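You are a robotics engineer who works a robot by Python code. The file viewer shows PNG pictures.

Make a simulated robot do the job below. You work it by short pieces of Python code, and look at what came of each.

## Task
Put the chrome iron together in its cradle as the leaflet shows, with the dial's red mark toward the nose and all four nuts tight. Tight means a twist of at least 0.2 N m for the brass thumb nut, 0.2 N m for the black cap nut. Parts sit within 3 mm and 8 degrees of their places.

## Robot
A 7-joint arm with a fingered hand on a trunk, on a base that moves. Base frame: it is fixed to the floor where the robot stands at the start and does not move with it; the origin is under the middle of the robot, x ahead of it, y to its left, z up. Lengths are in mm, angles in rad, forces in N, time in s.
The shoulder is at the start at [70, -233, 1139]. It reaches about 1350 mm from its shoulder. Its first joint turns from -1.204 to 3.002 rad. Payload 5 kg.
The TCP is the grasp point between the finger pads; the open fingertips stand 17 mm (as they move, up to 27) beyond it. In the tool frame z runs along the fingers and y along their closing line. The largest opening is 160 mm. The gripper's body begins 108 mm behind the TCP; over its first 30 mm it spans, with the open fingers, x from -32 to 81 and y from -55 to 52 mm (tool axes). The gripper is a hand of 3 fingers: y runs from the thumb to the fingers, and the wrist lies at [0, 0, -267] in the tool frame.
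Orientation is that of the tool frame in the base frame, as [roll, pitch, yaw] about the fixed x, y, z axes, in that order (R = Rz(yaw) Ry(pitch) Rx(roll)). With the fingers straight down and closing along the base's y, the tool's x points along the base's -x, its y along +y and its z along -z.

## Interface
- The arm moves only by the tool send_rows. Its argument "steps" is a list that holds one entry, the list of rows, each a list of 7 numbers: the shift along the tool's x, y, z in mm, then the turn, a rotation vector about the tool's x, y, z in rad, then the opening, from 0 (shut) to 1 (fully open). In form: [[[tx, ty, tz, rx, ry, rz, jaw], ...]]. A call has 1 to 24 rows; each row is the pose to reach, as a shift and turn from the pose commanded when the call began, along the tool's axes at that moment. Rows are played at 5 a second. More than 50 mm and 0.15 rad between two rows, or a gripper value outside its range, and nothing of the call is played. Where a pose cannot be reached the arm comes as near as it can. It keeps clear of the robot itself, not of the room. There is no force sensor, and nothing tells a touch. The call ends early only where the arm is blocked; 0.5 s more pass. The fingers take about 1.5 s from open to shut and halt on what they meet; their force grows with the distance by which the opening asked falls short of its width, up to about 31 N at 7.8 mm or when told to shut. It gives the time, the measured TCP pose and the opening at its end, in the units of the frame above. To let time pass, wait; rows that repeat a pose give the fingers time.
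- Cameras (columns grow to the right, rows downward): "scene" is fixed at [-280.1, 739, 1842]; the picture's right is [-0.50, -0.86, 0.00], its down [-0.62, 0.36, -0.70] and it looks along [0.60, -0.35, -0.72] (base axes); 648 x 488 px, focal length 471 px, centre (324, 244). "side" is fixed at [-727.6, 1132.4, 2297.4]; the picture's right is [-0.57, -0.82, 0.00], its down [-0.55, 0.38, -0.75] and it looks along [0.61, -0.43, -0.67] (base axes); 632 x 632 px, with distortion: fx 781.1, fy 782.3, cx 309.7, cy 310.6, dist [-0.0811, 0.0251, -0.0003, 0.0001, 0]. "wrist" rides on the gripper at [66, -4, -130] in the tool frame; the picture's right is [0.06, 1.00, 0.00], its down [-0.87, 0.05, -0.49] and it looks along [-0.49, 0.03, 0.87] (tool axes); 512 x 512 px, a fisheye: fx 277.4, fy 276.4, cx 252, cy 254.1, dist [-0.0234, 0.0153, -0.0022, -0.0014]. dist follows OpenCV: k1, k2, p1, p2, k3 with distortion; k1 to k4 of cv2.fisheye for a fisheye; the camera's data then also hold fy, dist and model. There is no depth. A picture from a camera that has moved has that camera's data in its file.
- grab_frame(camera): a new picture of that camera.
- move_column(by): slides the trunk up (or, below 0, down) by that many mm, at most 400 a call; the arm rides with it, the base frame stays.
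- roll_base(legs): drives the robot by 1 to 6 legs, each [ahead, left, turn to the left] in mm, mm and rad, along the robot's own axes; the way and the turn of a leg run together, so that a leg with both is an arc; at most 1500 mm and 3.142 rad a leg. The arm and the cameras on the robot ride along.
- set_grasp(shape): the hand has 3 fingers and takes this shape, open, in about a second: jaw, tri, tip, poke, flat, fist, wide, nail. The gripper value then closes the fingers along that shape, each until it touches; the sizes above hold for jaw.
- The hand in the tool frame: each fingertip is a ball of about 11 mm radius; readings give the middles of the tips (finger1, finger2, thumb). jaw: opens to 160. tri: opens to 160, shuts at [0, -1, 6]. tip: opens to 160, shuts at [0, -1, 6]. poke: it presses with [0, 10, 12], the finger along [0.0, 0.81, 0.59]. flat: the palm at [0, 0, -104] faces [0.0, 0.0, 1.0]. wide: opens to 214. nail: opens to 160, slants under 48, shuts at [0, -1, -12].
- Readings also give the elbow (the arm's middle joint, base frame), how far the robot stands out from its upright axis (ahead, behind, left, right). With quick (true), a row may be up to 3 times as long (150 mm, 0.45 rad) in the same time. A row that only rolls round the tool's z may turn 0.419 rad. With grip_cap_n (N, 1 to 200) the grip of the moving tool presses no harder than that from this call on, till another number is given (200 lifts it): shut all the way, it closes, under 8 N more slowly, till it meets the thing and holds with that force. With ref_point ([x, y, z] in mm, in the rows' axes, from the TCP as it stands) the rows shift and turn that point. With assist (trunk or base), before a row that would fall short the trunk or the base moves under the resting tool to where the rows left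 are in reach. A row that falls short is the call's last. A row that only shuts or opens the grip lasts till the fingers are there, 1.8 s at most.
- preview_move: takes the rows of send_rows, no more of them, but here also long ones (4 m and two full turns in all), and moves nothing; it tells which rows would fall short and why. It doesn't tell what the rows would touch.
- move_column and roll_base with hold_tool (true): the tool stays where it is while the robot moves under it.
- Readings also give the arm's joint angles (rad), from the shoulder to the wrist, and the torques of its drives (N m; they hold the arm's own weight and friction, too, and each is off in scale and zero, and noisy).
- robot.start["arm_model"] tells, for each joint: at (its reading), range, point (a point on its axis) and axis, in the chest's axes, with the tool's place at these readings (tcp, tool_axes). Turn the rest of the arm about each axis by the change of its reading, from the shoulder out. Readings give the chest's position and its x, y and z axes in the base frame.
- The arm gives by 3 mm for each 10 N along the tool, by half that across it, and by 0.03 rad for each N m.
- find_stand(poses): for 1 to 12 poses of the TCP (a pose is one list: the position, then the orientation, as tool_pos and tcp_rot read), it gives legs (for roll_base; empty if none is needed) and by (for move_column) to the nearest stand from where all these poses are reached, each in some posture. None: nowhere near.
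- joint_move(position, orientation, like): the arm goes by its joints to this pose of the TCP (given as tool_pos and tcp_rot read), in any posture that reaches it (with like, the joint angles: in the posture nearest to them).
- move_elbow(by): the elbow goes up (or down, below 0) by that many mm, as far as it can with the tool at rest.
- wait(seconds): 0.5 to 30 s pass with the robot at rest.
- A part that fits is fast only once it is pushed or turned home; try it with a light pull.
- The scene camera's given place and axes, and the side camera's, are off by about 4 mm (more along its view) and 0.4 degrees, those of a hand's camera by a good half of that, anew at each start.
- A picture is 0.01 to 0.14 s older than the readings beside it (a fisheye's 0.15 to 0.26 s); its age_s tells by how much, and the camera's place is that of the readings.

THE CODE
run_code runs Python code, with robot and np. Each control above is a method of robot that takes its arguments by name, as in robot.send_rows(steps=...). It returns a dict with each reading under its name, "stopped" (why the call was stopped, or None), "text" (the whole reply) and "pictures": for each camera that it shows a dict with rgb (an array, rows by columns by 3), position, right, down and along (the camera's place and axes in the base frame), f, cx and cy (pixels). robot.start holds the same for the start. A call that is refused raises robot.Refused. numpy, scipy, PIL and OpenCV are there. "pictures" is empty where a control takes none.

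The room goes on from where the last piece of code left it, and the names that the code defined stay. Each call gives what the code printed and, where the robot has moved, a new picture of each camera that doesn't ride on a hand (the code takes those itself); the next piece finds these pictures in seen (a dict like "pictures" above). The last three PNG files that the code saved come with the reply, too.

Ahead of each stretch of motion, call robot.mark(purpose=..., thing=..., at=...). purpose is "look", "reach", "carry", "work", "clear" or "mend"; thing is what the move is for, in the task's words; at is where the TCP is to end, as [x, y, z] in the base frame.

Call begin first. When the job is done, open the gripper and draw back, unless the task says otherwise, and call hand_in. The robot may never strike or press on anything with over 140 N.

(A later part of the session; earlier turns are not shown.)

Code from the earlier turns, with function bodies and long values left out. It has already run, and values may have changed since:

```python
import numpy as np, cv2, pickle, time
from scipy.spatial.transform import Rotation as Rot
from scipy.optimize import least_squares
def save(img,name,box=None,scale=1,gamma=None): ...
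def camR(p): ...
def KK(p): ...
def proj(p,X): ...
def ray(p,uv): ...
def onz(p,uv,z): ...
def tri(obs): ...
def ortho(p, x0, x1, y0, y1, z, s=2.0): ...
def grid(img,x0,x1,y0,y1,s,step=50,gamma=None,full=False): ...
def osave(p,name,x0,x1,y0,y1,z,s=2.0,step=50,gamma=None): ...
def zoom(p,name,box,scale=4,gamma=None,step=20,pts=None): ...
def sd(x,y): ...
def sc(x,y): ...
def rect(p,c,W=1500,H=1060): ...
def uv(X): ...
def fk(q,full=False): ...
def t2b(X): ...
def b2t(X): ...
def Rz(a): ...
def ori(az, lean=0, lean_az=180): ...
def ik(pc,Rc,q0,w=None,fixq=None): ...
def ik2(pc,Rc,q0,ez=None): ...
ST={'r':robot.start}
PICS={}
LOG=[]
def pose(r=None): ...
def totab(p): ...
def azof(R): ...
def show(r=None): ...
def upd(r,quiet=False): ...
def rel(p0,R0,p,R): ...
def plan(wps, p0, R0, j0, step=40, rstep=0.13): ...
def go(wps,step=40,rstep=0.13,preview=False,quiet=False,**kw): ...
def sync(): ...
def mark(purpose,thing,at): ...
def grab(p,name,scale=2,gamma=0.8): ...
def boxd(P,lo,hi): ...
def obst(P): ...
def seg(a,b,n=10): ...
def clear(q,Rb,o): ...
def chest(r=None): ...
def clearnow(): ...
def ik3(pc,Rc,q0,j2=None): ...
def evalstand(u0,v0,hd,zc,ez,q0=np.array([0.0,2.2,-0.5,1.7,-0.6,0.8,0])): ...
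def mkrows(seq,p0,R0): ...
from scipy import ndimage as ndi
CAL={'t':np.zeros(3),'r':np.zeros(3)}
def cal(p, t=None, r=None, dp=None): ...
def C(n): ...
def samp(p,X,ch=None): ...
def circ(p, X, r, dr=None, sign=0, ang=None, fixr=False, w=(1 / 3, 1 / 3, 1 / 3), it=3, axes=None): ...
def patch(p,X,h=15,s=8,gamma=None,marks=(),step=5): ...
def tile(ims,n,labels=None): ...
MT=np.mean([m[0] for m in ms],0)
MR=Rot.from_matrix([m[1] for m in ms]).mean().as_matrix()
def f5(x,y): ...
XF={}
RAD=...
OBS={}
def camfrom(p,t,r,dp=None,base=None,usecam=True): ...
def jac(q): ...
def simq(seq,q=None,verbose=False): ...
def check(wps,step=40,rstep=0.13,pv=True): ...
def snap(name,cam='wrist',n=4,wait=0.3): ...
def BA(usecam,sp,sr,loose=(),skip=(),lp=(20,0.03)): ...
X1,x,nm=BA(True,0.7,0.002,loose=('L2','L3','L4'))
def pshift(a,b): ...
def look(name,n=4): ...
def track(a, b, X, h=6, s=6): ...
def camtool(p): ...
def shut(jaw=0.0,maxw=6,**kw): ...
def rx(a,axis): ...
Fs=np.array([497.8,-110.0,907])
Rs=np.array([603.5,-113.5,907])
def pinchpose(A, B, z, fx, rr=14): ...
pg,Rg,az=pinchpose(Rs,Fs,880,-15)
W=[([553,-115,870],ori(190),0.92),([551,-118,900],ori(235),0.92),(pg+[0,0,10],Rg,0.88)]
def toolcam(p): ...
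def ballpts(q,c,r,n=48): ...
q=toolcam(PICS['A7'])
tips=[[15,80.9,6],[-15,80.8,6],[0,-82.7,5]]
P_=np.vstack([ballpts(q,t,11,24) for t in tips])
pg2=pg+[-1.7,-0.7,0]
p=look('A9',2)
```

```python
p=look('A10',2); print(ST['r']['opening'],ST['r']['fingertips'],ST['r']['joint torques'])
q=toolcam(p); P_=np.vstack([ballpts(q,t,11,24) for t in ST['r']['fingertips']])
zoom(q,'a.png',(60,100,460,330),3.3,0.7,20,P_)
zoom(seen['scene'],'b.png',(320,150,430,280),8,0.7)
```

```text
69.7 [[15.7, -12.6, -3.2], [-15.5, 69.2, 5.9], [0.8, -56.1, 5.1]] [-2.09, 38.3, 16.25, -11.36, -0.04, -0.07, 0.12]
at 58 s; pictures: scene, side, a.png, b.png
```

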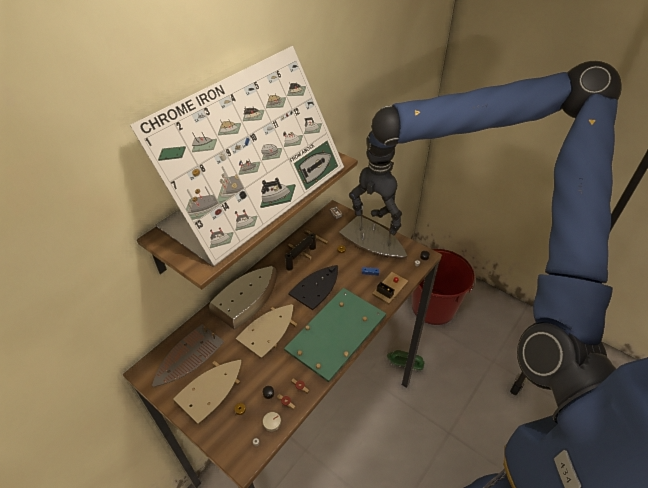

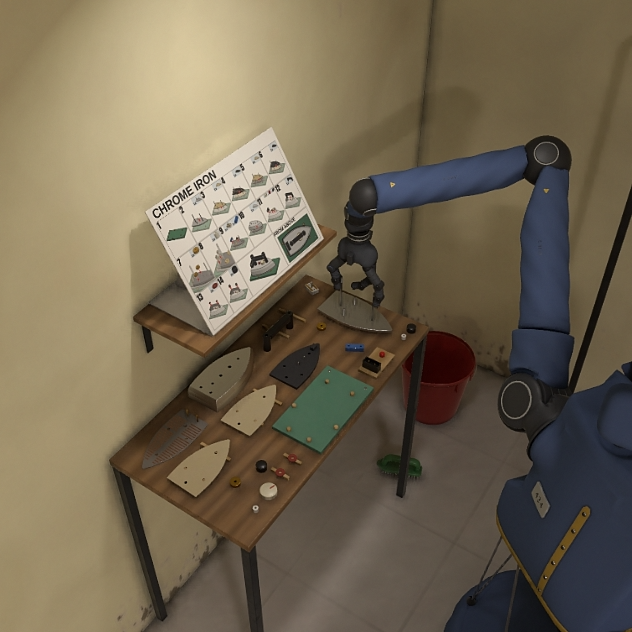

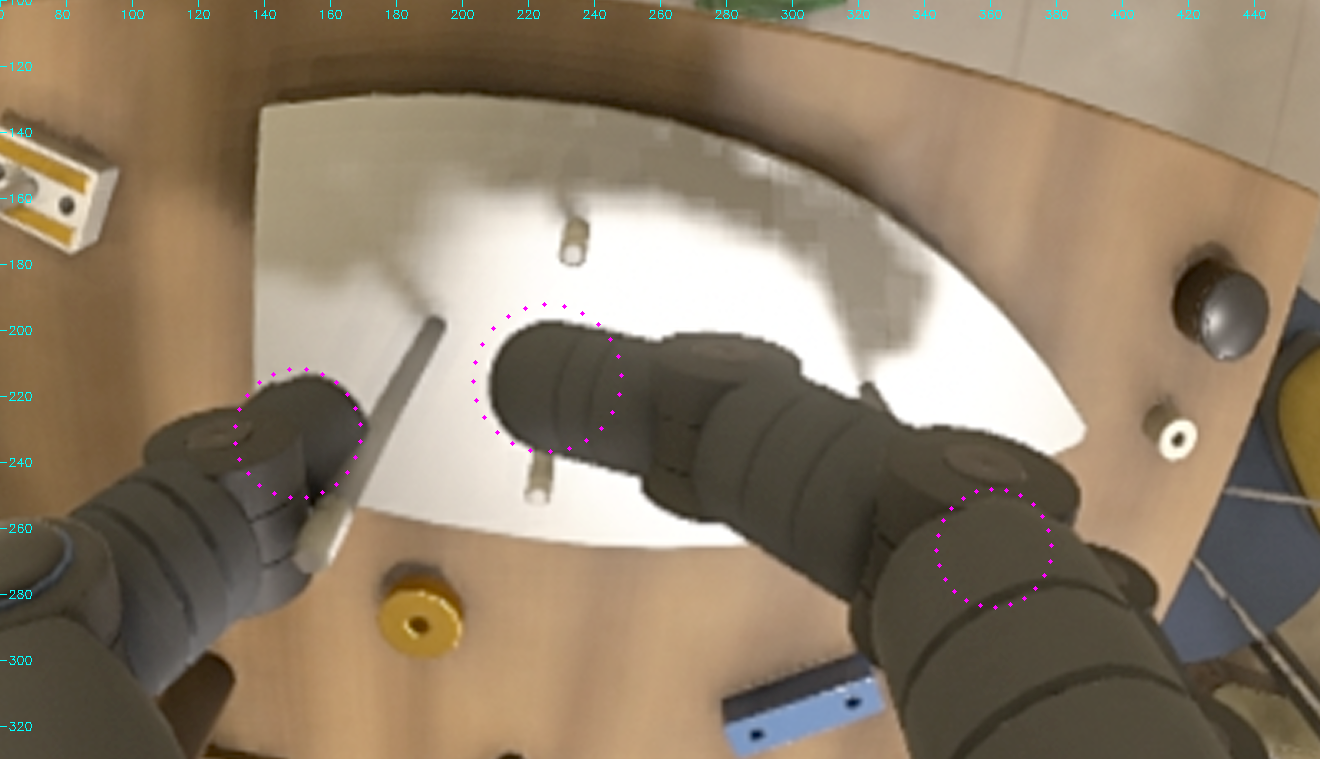

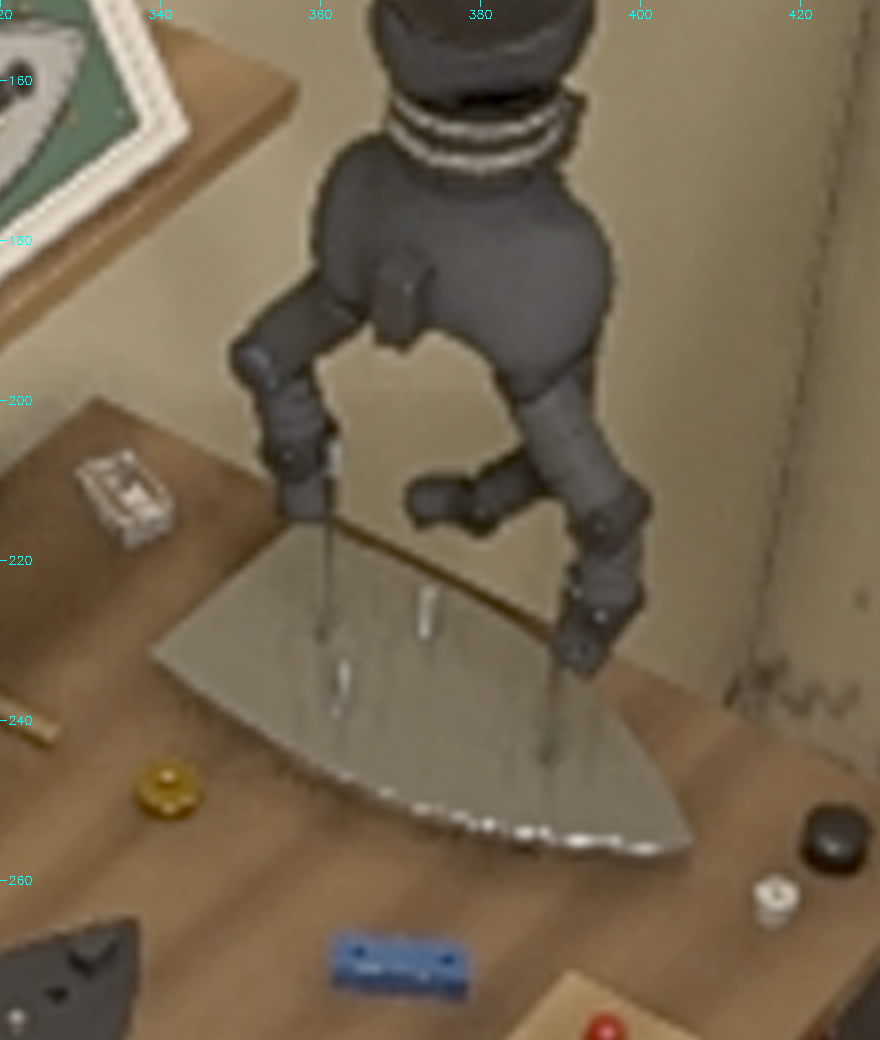

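```python
lib8=r'''
def edges(p,P3,T3,k=3.0,sign=None,img=None):
    # strongest colour edge along the picture normal of each model point
    a=proj(p,P3); b=proj(p,P3+T3*0.5); t=b-a; t/=np.linalg.norm(t,axis=1)[:,None]; n=np.c_[t[:,1],-t[:,0]]
    ss=np.linspace(-k,k,int(k*8)+1); im=(p['rgb'] if img is None else img).astype(np.float32)
    v=0
    for o in(-0.8,0,0.8):
        Q=a[:,None,:]+ss[None,:,None]*n[:,None,:]+o*t[:,None,:]
        v=v+np.stack([ndi.map_coordinates(im[...,c],[Q[...,1],Q[...,0]],order=1,mode='nearest') for c in range(3)],-1)/3
    g=ndi.gaussian_filter1d(v,2.0,axis=1,order=1,mode='nearest')*4
    G=np.linalg.norm(g,axis=2)
    if sign is not None:
        sg=np.broadcast_to(np.array(sign,float),(len(P3),))[:,None]; G=np.where(sg==0,G,np.maximum(sg*g.mean(2)*1.7,0))
    i=G.argmax(1); ok=(i>0)&(i<len(ss)-1); i=np.clip(i,1,len(ss)-2); ii=np.arange(len(i)); gm=G[ii,i]
    den=G[ii,i-1]-2*gm+G[ii,i+1]; off=np.clip(.5*(G[ii,i-1]-G[ii,i+1])/np.where(abs(den)<1e-9,-1e-9,den),-1,1)
    d=ss[i]+off*0.25
    return a+d[:,None]*n,n,gm*ok,v
def circpts(c,r,n=24,a0=0,a1=360):
    a=np.radians(np.linspace(a0,a1,n,endpoint=(a1-a0)<360)); return np.array(c,float)+r*np.c_[np.cos(a),np.sin(a),0*a],np.c_[-np.sin(a),np.cos(a),0*a]
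def linepts(a,b,step=3):
    a=np.array(a,float); b=np.array(b,float); L=np.linalg.norm(b-a); n=max(2,int(L/step)); t=(np.arange(n)+.5)/n
    return a+t[:,None]*(b-a),np.tile((b-a)/L,(n,1))
def cat(ms): return np.vstack([m[0] for m in ms]),np.vstack([m[1] for m in ms])
def fitpose(p,model,t0,R0,ks=(5,3,2,1.5),mask=None,sig=(50,50,50,1,1,1),sign=None,gmin=5,prior=None,verbose=True):
    P,T=model; t=np.array(t0,float); R=R0.copy(); tp,Rp=prior or (t.copy(),R.copy()); sig=np.array(sig,float)
    for k in ks:
        E,n,g,_=edges(p,P@R.T+t,T@R.T,k,sign); w=(g>gmin)*np.clip(g/20,0.3,1)
        w=w*((E>3)&(E<508)).all(1)
        if mask is not None:
            Ei=np.clip(E.round().astype(int),0,511); w=w*(~mask[Ei[:,1],Ei[:,0]])
        u=w>0
        def f(x):
            R2=Rot.from_rotvec(x[3:]).as_matrix()@R; t2=t+x[:3]
            return np.r_[((proj(p,P[u]@R2.T+t2)-E[u])*n[u]).sum(1)*w[u]/0.3,np.r_[t2-tp,Rot.from_matrix(R2@Rp.T).as_rotvec()]/sig]
        def rho(z):
            o=np.vstack([np.log1p(z),1/(1+z),-1/(1+z)**2]); o[0,-6:]=z[-6:]; o[1,-6:]=1; o[2,-6:]=0; return o
        s=least_squares(f,np.zeros(6),loss=rho,x_scale=[1,1,1,.01,.01,.01]); t=t+s.x[:3]; R=Rot.from_rotvec(s.x[3:]).as_matrix()@R
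    if verbose: print('   fit n %d/%d med %.2f px'%(u.sum(),len(u),np.median(abs(s.fun[:-6]/w[u]))*.3),t,'rpy',Rot.from_matrix(R).as_euler('xyz',degrees=True))
    return t,R
def darkmask(p,thr=70,dil=3):
    g=cv2.GaussianBlur(p['rgb'],(5,5),0).astype(int); m=((g.max(2)<thr+25)&(g.max(2)-g.min(2)<22)).astype(np.uint8)
    m=cv2.morphologyEx(m,cv2.MORPH_OPEN,np.ones((9,9),np.uint8)); n,l=cv2.connectedComponents(m); m=(l==l[480,256]).astype(np.uint8)
    m=cv2.morphologyEx(m,cv2.MORPH_CLOSE,np.ones((9,9),np.uint8))
    return cv2.dilate(m,np.ones((2*dil+1,2*dil+1),np.uint8))>0
def outline(hw,s0,s1,z,step=3,rear=True):
    # part frame: x toward the nose; counter-clockwise seen from above
    s=np.arange(s0+1.5,s1-1,step); h=hw(s); d=(hw(s+.1)-hw(s-.1))/.2; T=np.c_[1+0*s,d,0*s]; T/=np.linalg.norm(T,axis=1)[:,None]
    ms=[(np.c_[s,-h,0*s+z],T*[1,-1,1]),(np.c_[s,h,0*s+z],-T)]
    if rear: ms.append(linepts([s0,hw(s0)-2,z],[s0,-hw(s0)+2,z],step))
    return cat(ms)
'''
exec(lib8); open('lib8.py','w').write(lib8)
# soleplate outline from A2
p=C('A2'); Rp=Rz(178.1); tp=np.array([603.8,-113.5,805])
sx=[-47,-30,0,30,60,90,120,150,171]; hy=[49,52.5,55.5,56,53,46,35,17.5,2]
co=np.polyfit(sx,hy,4)
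for it,k in enumerate((4,2,1.5)):
    hw=np.poly1d(co); M=outline(hw,-47,171,0,2,False)
    E,n,g,_=edges(p,M[0]@Rp.T+tp,M[1]@Rp.T,k); Q=(onz(p,E,805)-tp)@Rp; Q=Q[g>8]
    def f(x):
        c,s_=np.cos(x[0]),np.sin(x[0]); xx=Q[:,0]*c+Q[:,1]*s_; yy=-Q[:,0]*s_+Q[:,1]*c-x[1]
        return abs(yy)-np.polyval(x[2:],xx/100)
    s_=least_squares(f,np.r_[0,0,np.polyfit(Q[:,0]/100,abs(Q[:,1]),5)],loss='cauchy',f_scale=.3)
    Rp=Rp@Rz(np.degrees(s_.x[0])); tp=tp+Rp@[0,s_.x[1],0]; co=s_.x[2:]/100.**np.arange(5,-1,-1)
print(tp,azof(Rp),np.median(abs(s_.fun))); hw=np.poly1d(co); print(hw(np.array(sx)))
M=linepts([-47,40,0],[-47,-40,0]); E,n,g,_=edges(p,M[0]@Rp.T+tp,M[1]@Rp.T,3); print('rear',np.median(((onz(p,E,805)-tp)@Rp)[:,0]))
print('nose',(onz(p,(260.5,24.2),805)-tp)@Rp)
a,b,c=C('A1b'),C('A6'),C('A7')
for nm,o in dict(F=[(a,(263,146.7)),(p,(256.5,138)),(b,(272,152.8))],R=[(a,(251.8,303.6)),(p,(240,387.5))],sL=[(a,(285,224.5)),(p,(295,253.3)),(b,(299.5,273))],sR=[(a,(222,221.5)),(p,(200.3,250.8)),(b,(195,271.5))]).items():
    X,e=tri(o); print(nm,X,(X-tp)@Rp,e)
SOLE=dict(hw=hw)
q=toolcam(PICS['A10']); m=darkmask(q)
Rt=PICS['A10']['tR']; t0=Rt.T@(tp+[-9,2,10]-PICS['A10']['tp']); R0=Rt.T@Rp
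SM=outline(hw,-47.3,171,0)
t,R=fitpose(q,SM,t0,R0,ks=(9,6,3,2,1.5),mask=m)
zoom(q,'a.png',(60,100,460,330),3.3,0.7,20,proj(q,SM[0]@R.T+t))
print('world',Rt@t+PICS['A10']['tp'],Rot.from_matrix(Rt@R).as_euler('xyz',degrees=True))
```

```text
[ 603.8  -113.45  805.  ] 178.08431000882337 0.09891877214733213
[49.21 51.64 54.94 55.93 53.55 46.91 35.29 18.09  2.51]
rear -46.839976704792235
nose [[171.83   0.32   0.  ]]
F [ 497.82 -109.96  904.77] [106.04   0.05  99.77] [[-0.45, 0.71], [-0.29, 0.41], [1.75, -2.65]]
R [ 599.48 -113.14  909.51] [  4.33  -0.17 104.51] [[0.13, 0.01], [-0.19, -0.02]]
sL [576.14 -82.6  826.36] [ 28.68 -29.91  21.36] [[1.36, -0.32], [-2.74, 0.32], [0.92, 0.13]]
sR [ 571.   -139.77  835.24] [31.91 27.4  30.24] [[-0.42, -0.2], [-0.49, -0.04], [1.24, 0.35]]
   fit n 131/175 med 0.20 px [ -2.45 -45.58  75.99] rpy [179.67  -0.36  96.02]
world [ 593.07 -113.42  814.34] [ -0.26   0.27 178.43]
at 58 s; pictures: a.png
```

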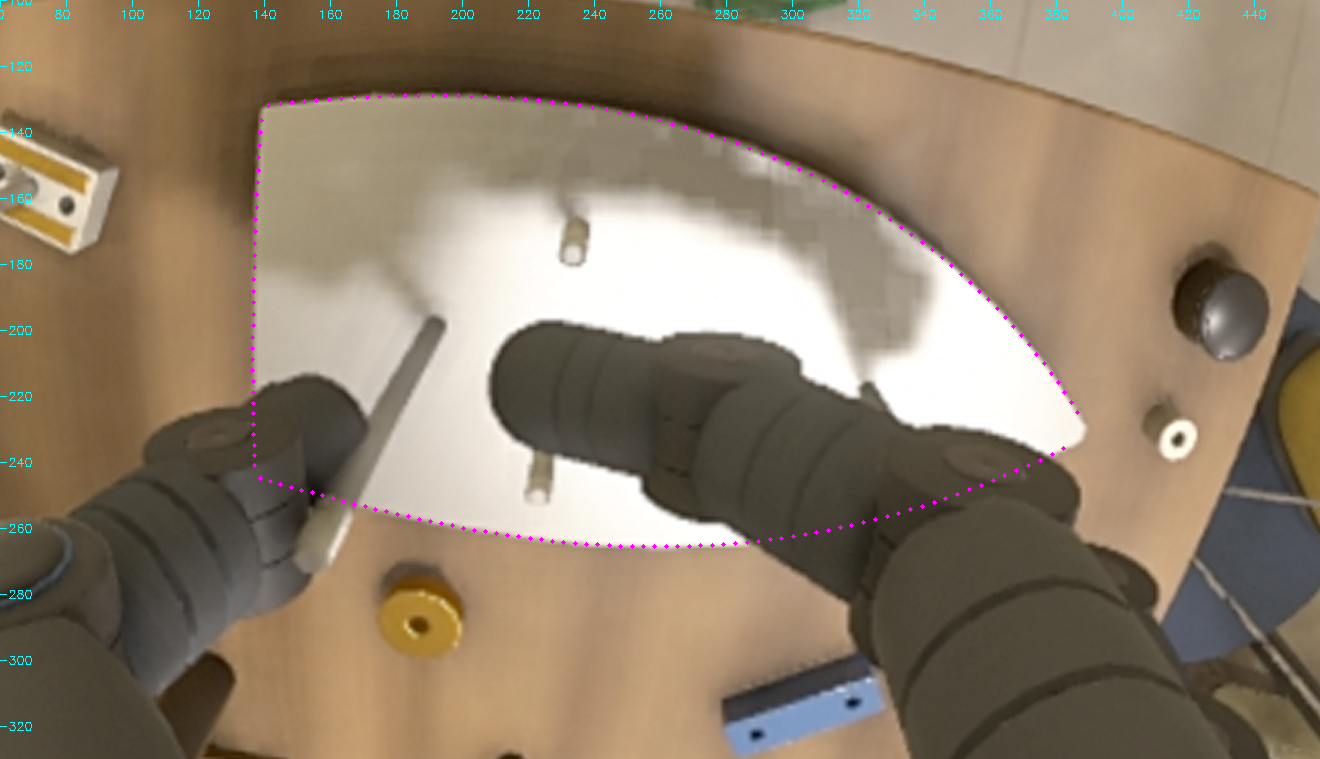

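```python
HOLD=dict(t=t,R=R)
def toolfor(pp,Rp_,h=None):
    h=h or HOLD; Rt=Rp_@h['R'].T; return np.array(pp,float)-Rt@h['t'],Rt
a1=toolfor([575,-113,862],Rz(180)); a2=toolfor([505,30,868],Rz(215)); a3=toolfor([445,200,865],Rz(255)); a4=toolfor([430.8,283.5,840],Rz(269.7))
W=[(*a1,0.0,20),(*a2,0.0,30),(*a3,0.0,30),(*a4,0.0,18)]
print([w[0] for w in W],azof(a4[1]))
if check(W,rstep=0.11):
    go(W,rstep=0.11); clearnow(); p=look('B1'); grab(p,'a.png'); print(ST['r']['fingertips'])
```

```text
[array([ 530.41, -119.79,  938.31]), array([472.36,  -1.14, 944.31]), array([440.01, 155.17, 941.31]), array([437.35, 238.87, 916.31])] 5.7245829147506875
sim: end q [ 0.08  2.55 -0.18  2.22 -0.85  0.71 -2.98] elb [ 213. -107. 1445.] min clear {'wrist': 42, 'j5': 75, 'fore': 71, 'hand': 22, 'rack': 316} err 5.4
21 rows: every row is in reach
t 62.9 p [435.65 238.82 917.2 ] az 5.67 z [0.009, -0.007, -1.0] open 69.7 stop None
   q [0.12, 2.327, -0.01, 2.222, -1.164, 0.642, -1.574] elb [ 276. -162. 1377.] chest z 990.4 tq [16.69, 33.88, 14.08, -12.64, -0.1, 0.06, 0.15]
   meas-cmd [-1.71 -0.05  0.89] [-0.03 -0.17 -0.05]
   clearance {'wrist': 88, 'j5': 165, 'fore': 161, 'hand': 91, 'rack': 473} wrist [ 431.  241. 1184.] j5 [ 374.  236. 1258.]
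[[15.7, -12.6, -3.2], [-15.5, 69.2, 5.9], [0.8, -56.1, 5.1]]
at 63 s; pictures: scene, side, a.png
```

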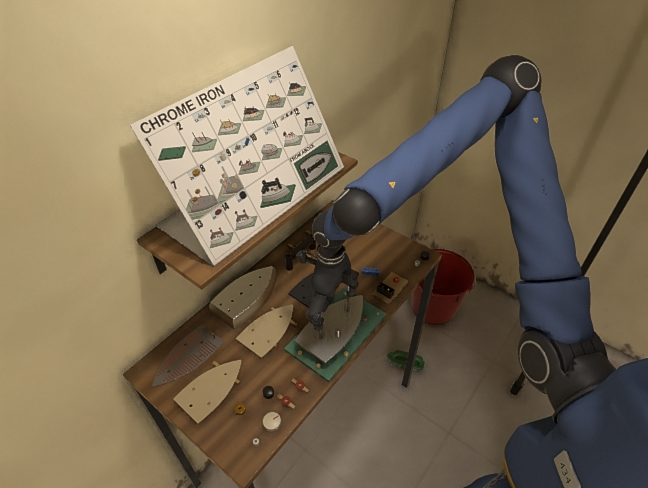

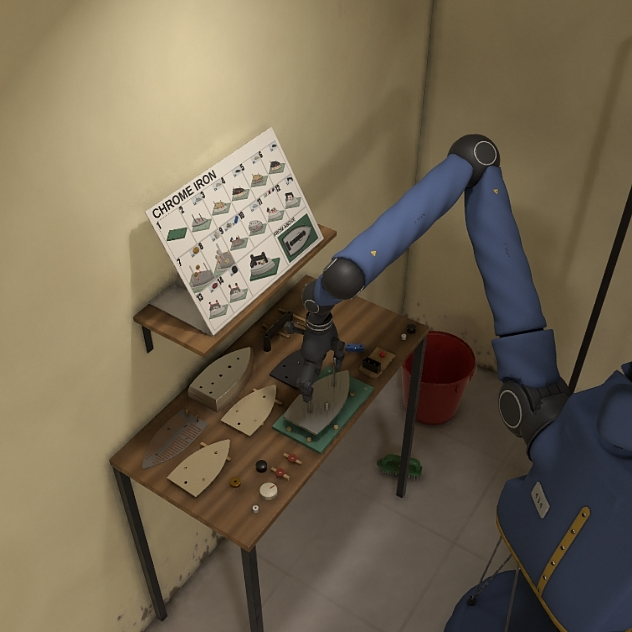

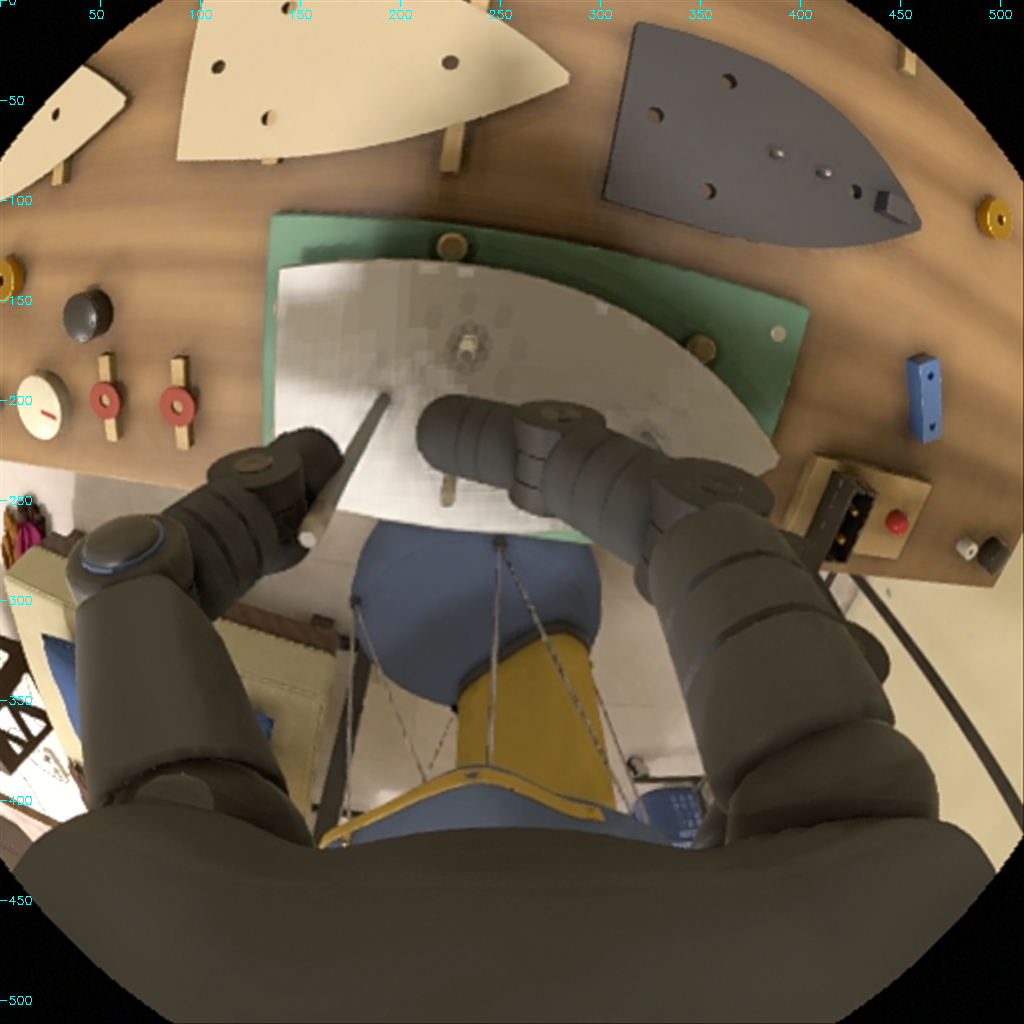

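```python
lib9=r'''
_am=robot.start['arm_model']
_AX=np.array(_am['axis']); _AX/=np.linalg.norm(_AX,axis=1)[:,None]; _PT=np.array(_am['point']); _Q0=np.array(_am['at']); _T0=np.array(_am['tcp']); _R0=np.array(_am['tool_axes']).T
def fk(q,full=False):
    R=np.eye(3); t=np.zeros(3); ps=[]; axs=[]
    for i in range(7):
        ps.append(R@_PT[i]+t); axs.append(R@_AX[i])
        Ri=Rot.from_rotvec(_AX[i]*(q[i]-_Q0[i])).as_matrix()
        t=R@(_PT[i]-Ri@_PT[i])+t; R=R@Ri
    if full: return R@_T0+t,R@_R0,np.array(ps),np.array(axs)
    return R@_T0+t,R@_R0
def addobs(n,keys,ims=None,lab=None,pre=None):
    p=C(n)
    for k in keys:
        X=XF[k].copy()
        if pre is not None: X=X+pre
        sg={'scr':0,'peg':0}.get(k[:3],1)
        X2,r,e=circ(p,X,RAD[k],dr=2.5,sign=sg,it=4)
        OBS[k,n]=proj(p,X2)[0]
        if ims is not None: ims.append(patch(p,X,8,7,0.7,[(X2,r)])); lab.append('%s %s %.1f'%(k,n,r))
'''
exec(lib9); open('lib9.py','w').write(lib9)
XF.update(X1); ims=[]; lab=[]
addobs('B1',['scrF','pegSF','pegNF','ppF','ppN','ppR','ppB','mAF','mAR','blu1','blu2','nut2','sp2','mBF'],ims,lab)
addobs('A7',['scrF','scrN','pegNN','pegNF','ppN','ppR','ppB','blu1','blu2','nut2','ppF'][:-1],ims,lab,np.array([-3,0,0]))
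addobs('A1b',['scrF','scrN','pegNN','pegNF','ppN','ppR','ppB','blu1','blu2','nut2','sp2'],ims,lab)
addobs('A2',['blu1','blu2','ppB'],ims,lab)
addobs('A6',['blu1','blu2'],ims,lab)
addobs('A10',['blu1','blu2','nut2','sp2','scrF','pegNF','pegNN','ppR'],ims,lab,np.array([-3,0,0]))
save(tile(ims,12,lab),'a.png')
```

```text
at 63 s; pictures: a.png
```

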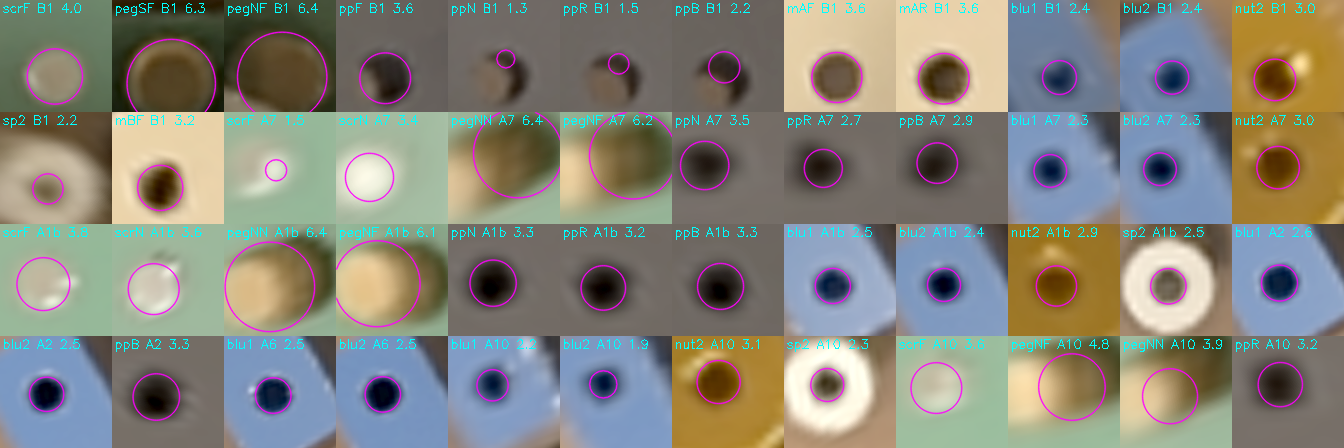

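```python
for k in list(OBS):
    if k[0][:3]=='peg' and k[1] in('B1','A7','A10','A1b'): del OBS[k]
    elif k[1]=='A1': del OBS[k]
del OBS['scrF','A7']
p=C('B1')
for k in('ppN','ppR','ppB'):
    X2,r,e=circ(p,XF[k]+[-3,0,0],3.5,dr=1.5,sign=0,fixr=True); OBS[k,'B1']=proj(p,X2)[0]; print(k,X2-XF[k],e)
def BA(sigs,usecam=True,show=True):
    names=[n for n in sigs if any(k[1]==n for k in OBS)]; keys=[k for k in XF if sum((k,n) in OBS for n in names)>1]
    sig=np.array([np.r_[[sigs[n][0]]*3,[np.radians(sigs[n][1])]*3] for n in names])
    idx={n:[i for i,k in enumerate(keys) if (k,n) in OBS] for n in names}
    ob={n:np.array([OBS[keys[i],n] for i in idx[n]]) for n in names}
    def f(x,full=False):
        t,r=x[:3],x[3:6]; dps=x[6:6+6*len(names)].reshape(-1,6); X=x[6+6*len(names):].reshape(-1,3)
        res=[((proj(camfrom(PICS[n],t,r,dps[i],None,usecam),X[idx[n]])-ob[n])/0.3).ravel() for i,n in enumerate(names)]
        if full: return res
        return np.r_[np.concatenate(res),t/2.5,r/0.005,(dps/sig).ravel()]
    x0=np.r_[np.zeros(6+6*len(names)),np.array([XF[k] for k in keys]).ravel()]
    s_=least_squares(f,x0,loss='soft_l1',x_scale='jac'); x=s_.x
    cov=np.linalg.inv(s_.jac.T@s_.jac)
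    print('cost %.1f'%s_.cost,'t',x[:3],'r',np.degrees(x[3:6]),'sd',np.sqrt(np.diag(cov))[:3],np.degrees(np.sqrt(np.diag(cov))[3:6]))
    d=x[6:6+6*len(names)].reshape(-1,6).copy(); d[:,3:]*=57.3
    if show:
        for n,dd,r_ in zip(names,d,f(x,True)): print('  ',n,dd,'rms %.2f'%(np.sqrt((r_**2).mean())*.3))
    return dict(zip(keys,x[6+6*len(names):].reshape(-1,3))),x,names
sigs={'L4':(8,.7),'L5':(2,.25),'L6':(1.2,.15),'L7':(2,.25)}; sigs.update({n:(0.6,0.08) for n in('A1b','A2','A6','A7','A10','B1')})
X2,x2,nm=BA(sigs,False,False)
X1,x,nm=BA(sigs)
print({k:v.round(1).tolist() for k,v in X1.items()})
```

```text
ppN [-3.01  0.14  0.  ] 0.10587561134776609
ppR [-3.42  0.11  0.  ] 0.11657387842660483
ppB [-3.42  0.57  0.  ] 0.15916575133628164
cost 45.6 t [ 0.61 -0.1  -0.22] r [-0.13  0.18  0.18] sd [0.55 0.49 2.38] [0.08 0.1  0.13]
cost 44.6 t [ 0.99  0.65 -0.32] r [-0.09  0.1   0.2 ] sd [0.53 0.48 2.39] [0.09 0.09 0.12]
   L4 [  1.43 -10.87   0.42   0.26   0.03  -0.54] rms 0.25
   L5 [-0.51 -1.22  0.29  0.08  0.08  0.11] rms 0.16
   L6 [-0.07  0.76  1.19 -0.06 -0.06  0.1 ] rms 0.25
   L7 [-0.29  2.39  3.07  0.32  0.14  0.17] rms 0.18
   A1b [ 0.33 -0.11 -0.58 -0.05 -0.02 -0.04] rms 0.09
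   A2 [-0.23  0.03  0.62  0.03  0.   -0.03] rms 0.11
   A6 [-0.15  0.   -0.04 -0.    0.01  0.  ] rms 0.03
   A7 [ 0.25  0.17  0.03  0.02 -0.   -0.  ] rms 0.13
   A10 [-0.08 -0.17 -0.1  -0.01  0.   -0.  ] rms 0.14
   B1 [ 0.   -0.1  -0.34 -0.01 -0.01  0.02] rms 0.07
{'scrN': [372.2, 114.0, 810.1], 'scrF': [482.0, 113.7, 810.1], 'pegNN': [388.9, 151.6, 815.1], 'pegNF': [465.3, 152.0, 814.4], 'pegSN': [365.0, 266.7, 815.1], 'pegSF': [490.0, 266.9, 814.8], 'pegRN': [398.2, 336.2, 815.3], 'pegRF': [457.5, 336.7, 814.3], 'ppF': [565.1, 86.2, 805.5], 'ppN': [537.7, 162.4, 805.8], 'ppR': [566.0, 192.2, 805.6], 'ppB': [593.8, 161.9, 805.8], 'mAF': [572.7, 280.4, 806.1], 'mAR': [571.8, 386.2, 806.6], 'mBF': [563.0, 489.8, 805.2], 'mBR': [566.9, 594.1, 807.0], 'blu1': [461.3, -8.8, 811.8], 'blu2': [488.7, 7.7, 811.7], 'nut2': [594.9, -20.2, 809.7], 'nut1': [472.4, 529.1, 808.6], 'sp2': [385.0, -111.7, 810.2], 'sp1': [391.0, 560.3, 809.1], 'cv1': [692.2, 230.3, 835.2], 'cv2': [691.8, 266.3, 835.4], 'cv3': [691.8, 303.1, 836.2], 'cv4': [692.0, 336.6, 835.4], 'hd1': [674.5, 23.9, 847.8], 'hd2': [680.9, 132.3, 843.3], 'stFt': [499.2, -114.4, 900.9], 'ssL': [567.1, -81.3, 838.0], 'nose': [429.6, -106.7, 808.0], 'tabNR': [348.8, -192.8, 796.9], 'tabNL': [349.4, 642.3, 796.7], 'c1': [356.5, 99.7, 809.7], 'c2': [498.7, 100.6, 810.2], 'c3': [356.2, 347.8, 810.4], 'c4': [497.4, 349.2, 809.1]}
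at 63 s; pictures: none, as the robot has not moved
```

```python
CAL['t']=np.array([0.9,0.4,-0.4]); CAL['r']=np.radians([-0.1,0.12,0.19]); XF.update(X1)
SM=outline(SOLE['hw'],-46.9,171,0)
def held(n,model,ks=(4,2,1.5),mask=None,**kw):
    q=toolcam(PICS[n]); m=darkmask(q) if mask is None else mask
    t,R=fitpose(q,model,HOLD['t'],HOLD['R'],ks=ks,mask=m,**kw); HOLD.update(t=t,R=R); return q
q=held('B1',SM)
p=C('B1'); print('world',p['tR']@HOLD['t']+p['tp'],Rot.from_matrix(p['tR']@HOLD['R']).as_euler('xyz',degrees=True))
for k in('pegSF','pegNF'): print(k,circ(p,np.r_[XF[k][:2],810],6.3,dr=1.2))
print(circ(p,XF['scrF'],4))
tgt=toolfor([427.6,282.6,822],Rz(269.85)); print(tgt[0],azof(tgt[1]))
go([(*tgt,0.0,8)]); p=look('B2'); q=held('B2',SM); p=C('B2')
print('world',p['tR']@HOLD['t']+p['tp'],Rot.from_matrix(p['tR']@HOLD['R']).as_euler('xyz',degrees=True))
for k in('pegSF','pegNF'): print(k,circ(p,np.r_[XF[k][:2],810],6.3,dr=1.2,ang=np.arange(-100,101,7)))
print(circ(p,XF['scrF'],4))
osave(p,'a.png',340,520,80,370,815,4.5,20,0.7)
```

```text
fit n 107/175 med 0.17 px [ -2.18 -47.34  79.84] rpy [176.06   0.9   94.37]
world [429.6  285.14 836.79] [ -3.5   -1.3  -88.82]
pegSF (array([490.6 , 266.96, 810.  ]), np.float64(6.40876585247676), 0.07767773707334102)
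pegNF (array([466.04, 151.11, 810.  ]), np.float64(7.054876948359668), 0.21193956262974067)
(array([483.3 , 114.11, 810.12]), np.float64(3.9392101706408127), 0.06340927818276976)
[427.81 234.32 901.3 ] 4.226041392009805
t 64.5 p [427.66 236.77 904.6 ] az 4.12 z [0.072, 0.015, -0.997] open 32.8 stop None
   q [0.162, 2.292, -0.016, 2.292, -1.162, 0.552, -1.496] elb [ 276. -179. 1363.] chest z 989.4 tq [11.68, 32.82, 11.79, -10.2, -0.14, 0.13, 0.16]
   meas-cmd [-0.15  2.45  3.3 ] [-0.03 -0.19 -0.1 ]
   fit n 44/175 med 0.23 px [ -8.42 -58.35  93.59] rpy [161.81  13.12  84.67]
world [420.62 293.93 808.07] [-13.92 -12.87 -81.37]
pegSF (array([490.98, 266.84, 810.  ]), np.float64(4.798708492387499), 0.0798036801701798)
pegNF (array([466.07, 150.82, 810.  ]), np.float64(6.817871671266821), 0.10631122651845892)
(array([483.14, 113.74, 810.12]), np.float64(3.682570351218082), 0.08955171880223611)
at 66 s; pictures: scene, side, a.png
```

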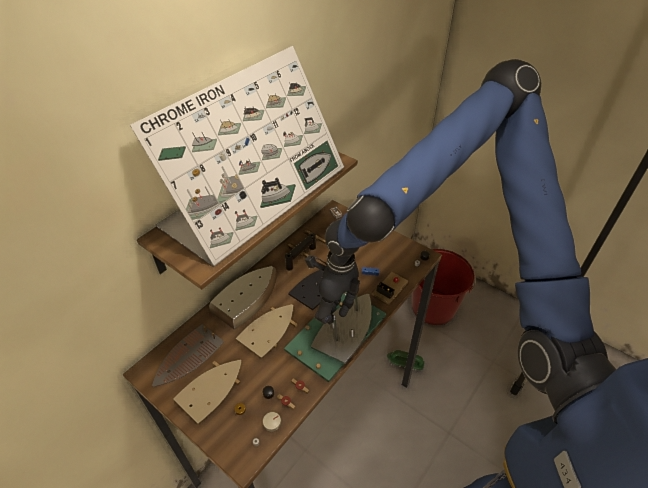

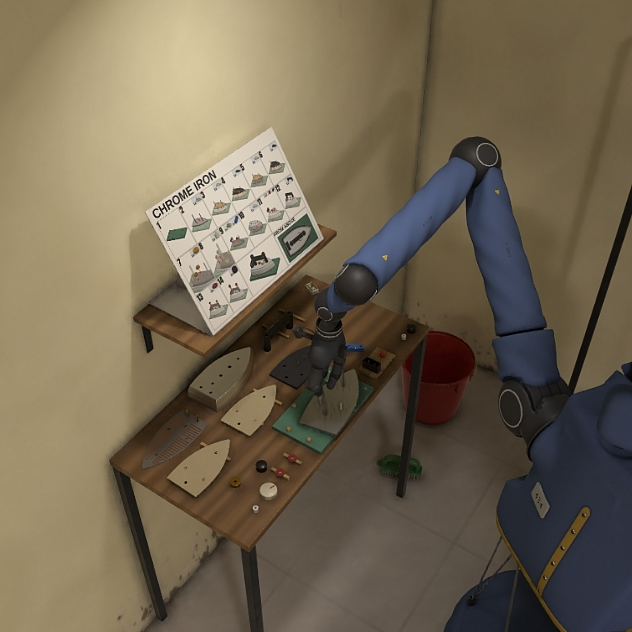

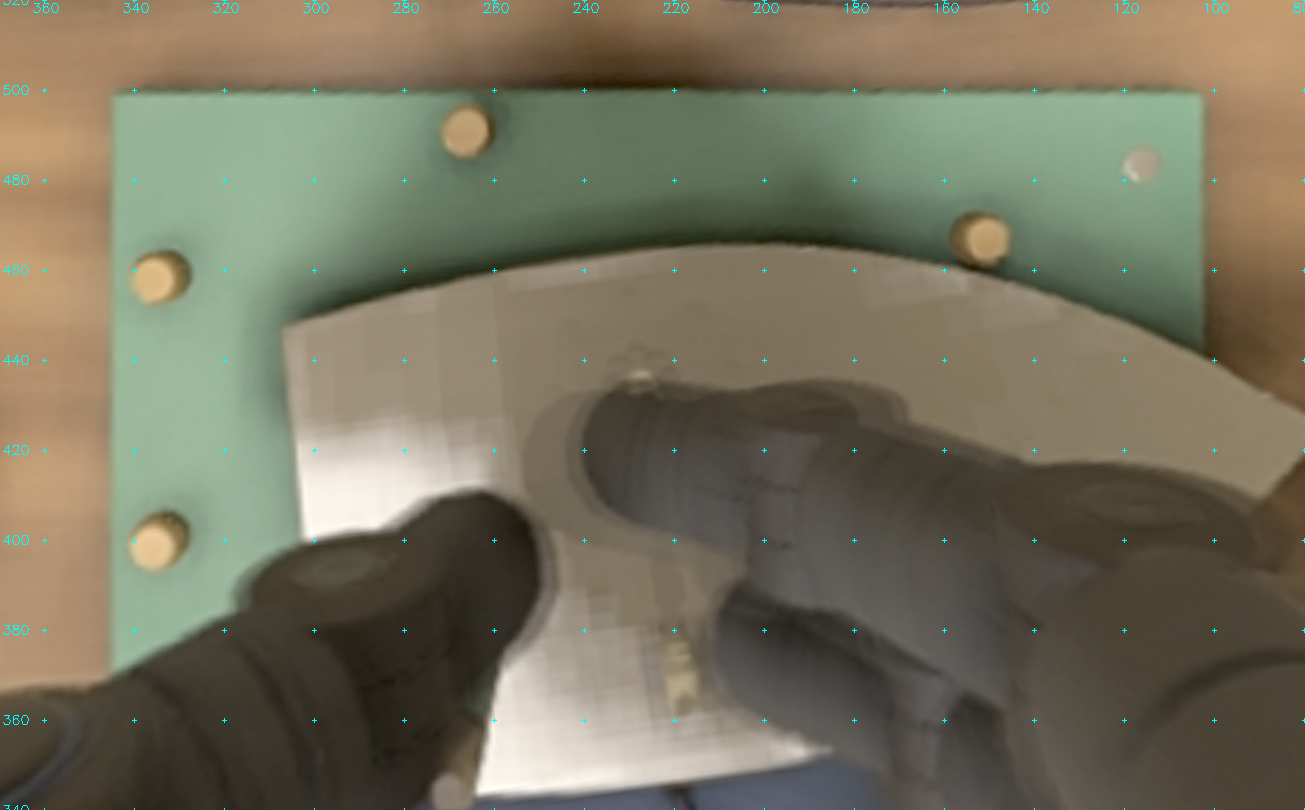

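```python
p=snap('B3',wait=0,n=2); grab(p,'a.png',gamma=0.7)
for r in LOG[-4:]: print(r['clock'],r['opening'],r['fingertips'],r['joint torques'],r['tool_pos'])
zoom(seen['scene'],'b.png',(280,250,410,390),8,0.7)
zoom(seen['side'],'c.png',(265,330,395,460),8,0.7)
```

```text
62.9 69.7 [[15.7, -12.6, -3.2], [-15.5, 69.2, 5.9], [0.8, -56.1, 5.1]] [16.69, 33.88, 14.08, -12.64, -0.1, 0.06, 0.15] [319.8, 380.2, 917.2]
63.4 69.7 [[15.7, -12.6, -3.2], [-15.5, 69.2, 5.9], [0.8, -56.1, 5.1]] [17.29, 33.73, 13.89, -12.35, -0.07, -0.09, 0.08] [319.9, 380.2, 917.0]
64.5 32.8 [[15.7, -12.6, -3.2], [-14.5, 32.1, 4.2], [-0.4, -26.8, 0.9]] [11.68, 32.82, 11.79, -10.2, -0.14, 0.13, 0.16] [313.1, 375.4, 904.6]
65.1 16.4 [[14.5, 4.3, 4.3], [-15.2, 23.3, 5.8], [-0.3, -24.0, 5.5]] [13.93, 31.87, 12.0, -10.39, 0.05, -0.34, 0.04] [312.9, 373.3, 901.4]
at 66 s; pictures: a.png, b.png, c.png
```

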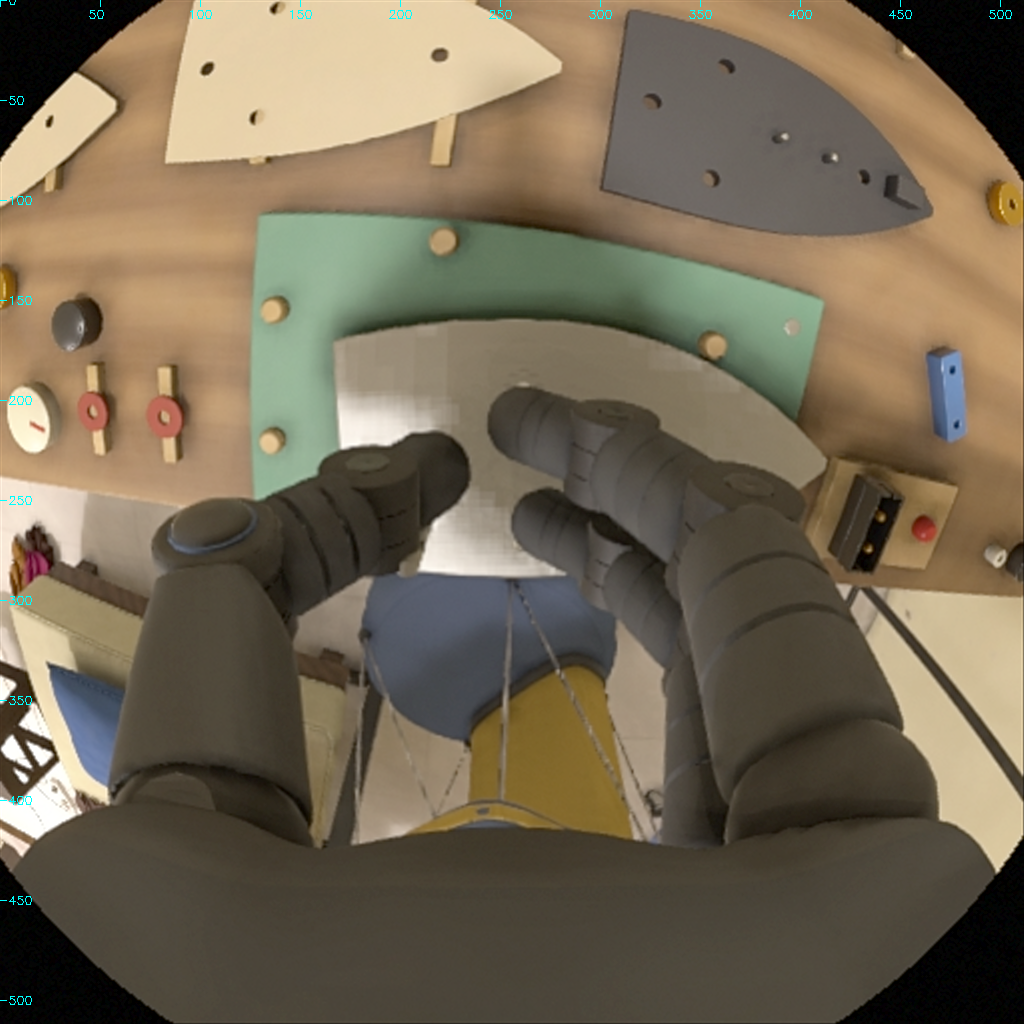

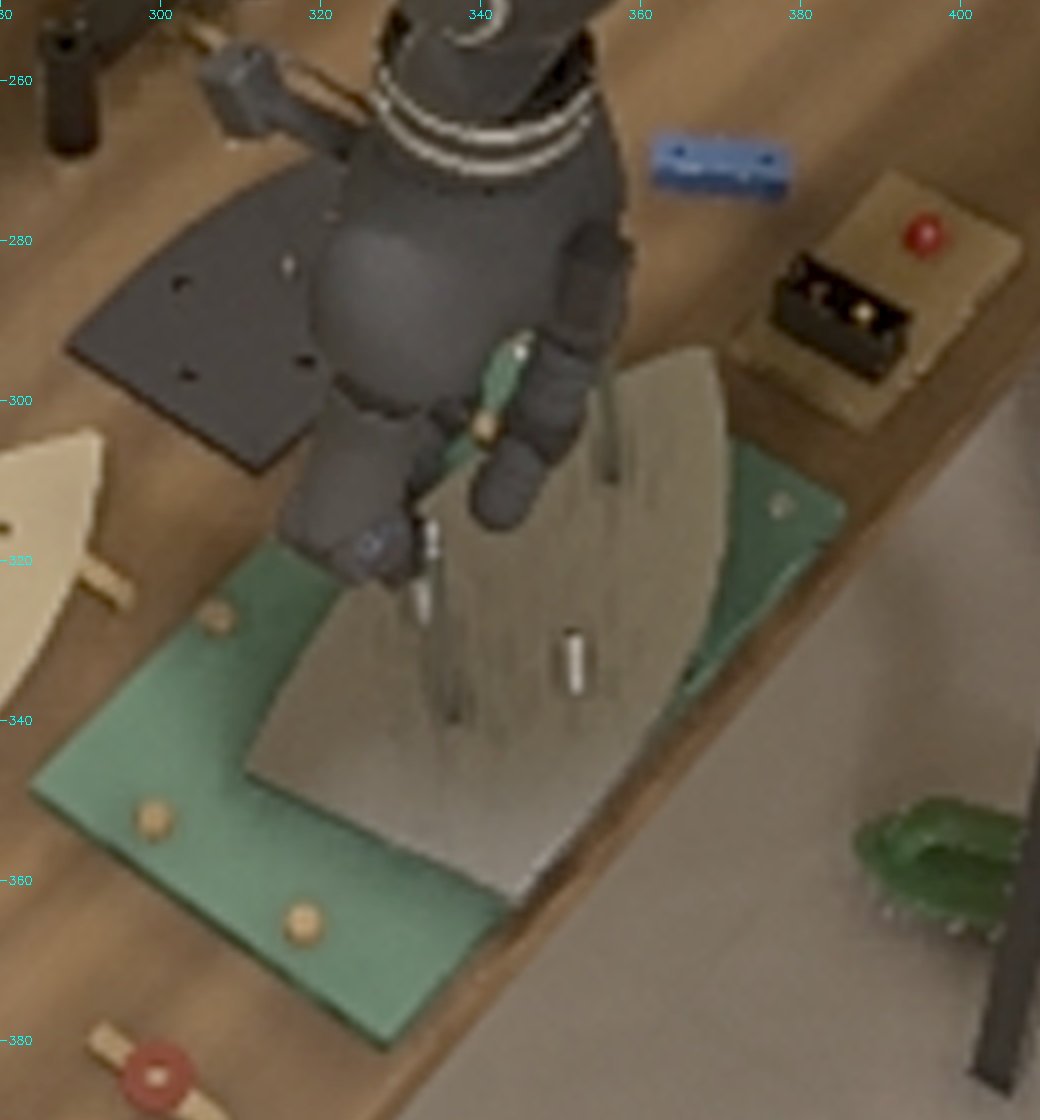

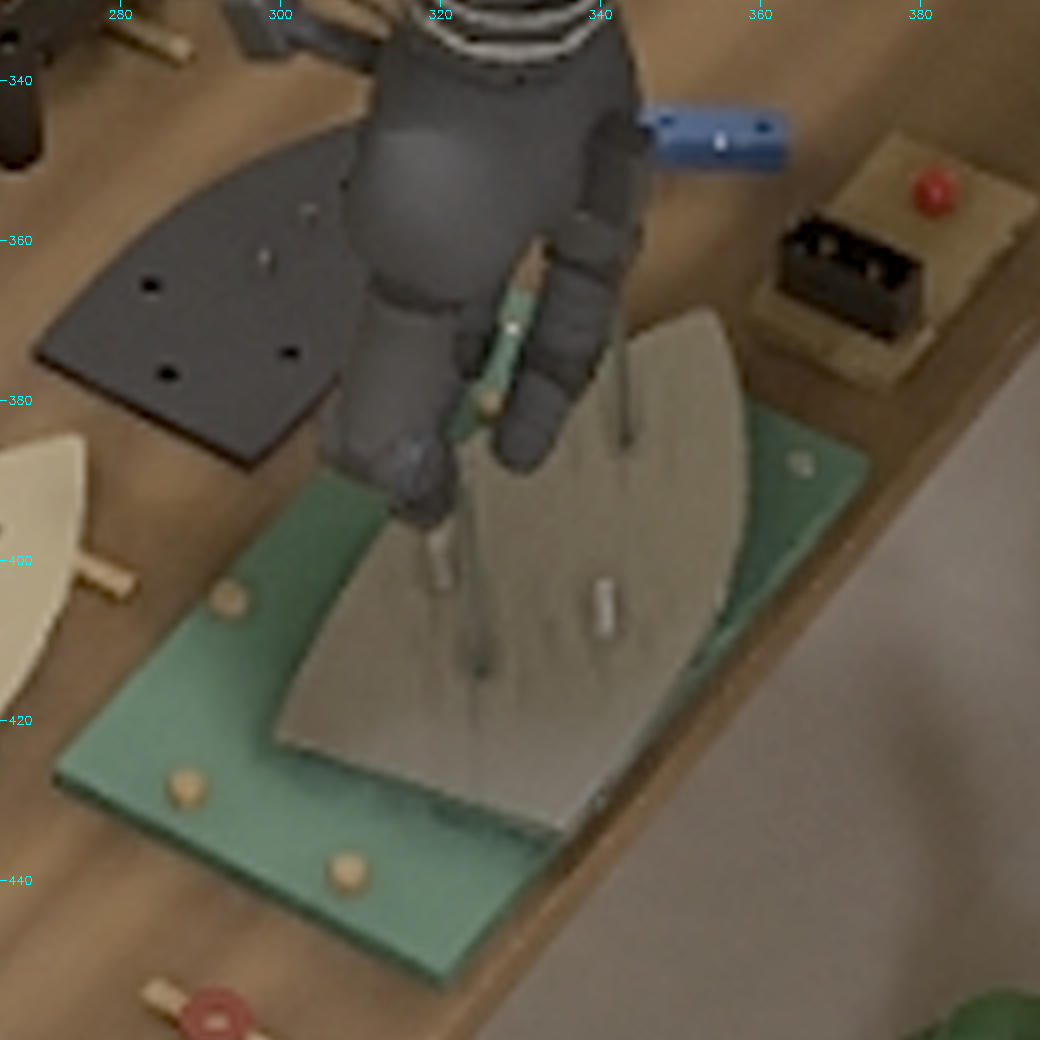

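```python
p=C('B3'); m=darkmask(p,thr=85)
t,R=fitpose(p,SM,[398,258,819],Rz(277)@Rot.from_euler('x',-4,degrees=True).as_matrix(),ks=(10,6,3,2,1.5),mask=m,sig=(50,50,4,.1,.05,1))
img=p['rgb'].copy(); img[m]//=2
st=np.array([[0,0,0],[0,0,101],[106,0,0],[106,0,101],[30,29,27],[30,-29,27]])@R.T+t
zoom(img,'a.png',(110,100,460,330),3.7,0.7,20,proj(p,np.vstack([SM[0]@R.T+t,st])))
print(st,(st-p['tp'])@p['tR']); print(np.array([[-47,49,0],[-47,-49,0],[48,55,0],[48,-55,0],[171,0,0]])@R.T+t)
PL=(t,R)
```

```text
fit n 89/175 med 0.13 px [404.74 252.79 822.67] rpy [ -3.49   0.16 -82.71]
[[404.74 252.79 822.67]
 [410.88 253.3  923.48]
 [418.19 147.65 822.37]
 [424.33 148.15 923.18]
 [438.9  226.85 847.77]
 [381.47 219.49 851.3 ]] [[-26.21 -18.67  77.25]
 [-12.81 -19.78 -22.85]
 [-20.6   87.18  76.83]
 [ -7.21  86.07 -23.27]
 [  7.66   9.49  54.23]
 [-49.74  12.5   46.51]]
[[447.28 305.63 819.81]
 [350.26 293.2  825.79]
 [465.28 212.16 819.18]
 [356.37 198.21 825.89]
 [426.43  83.18 822.19]]
at 66 s; pictures: a.png
```

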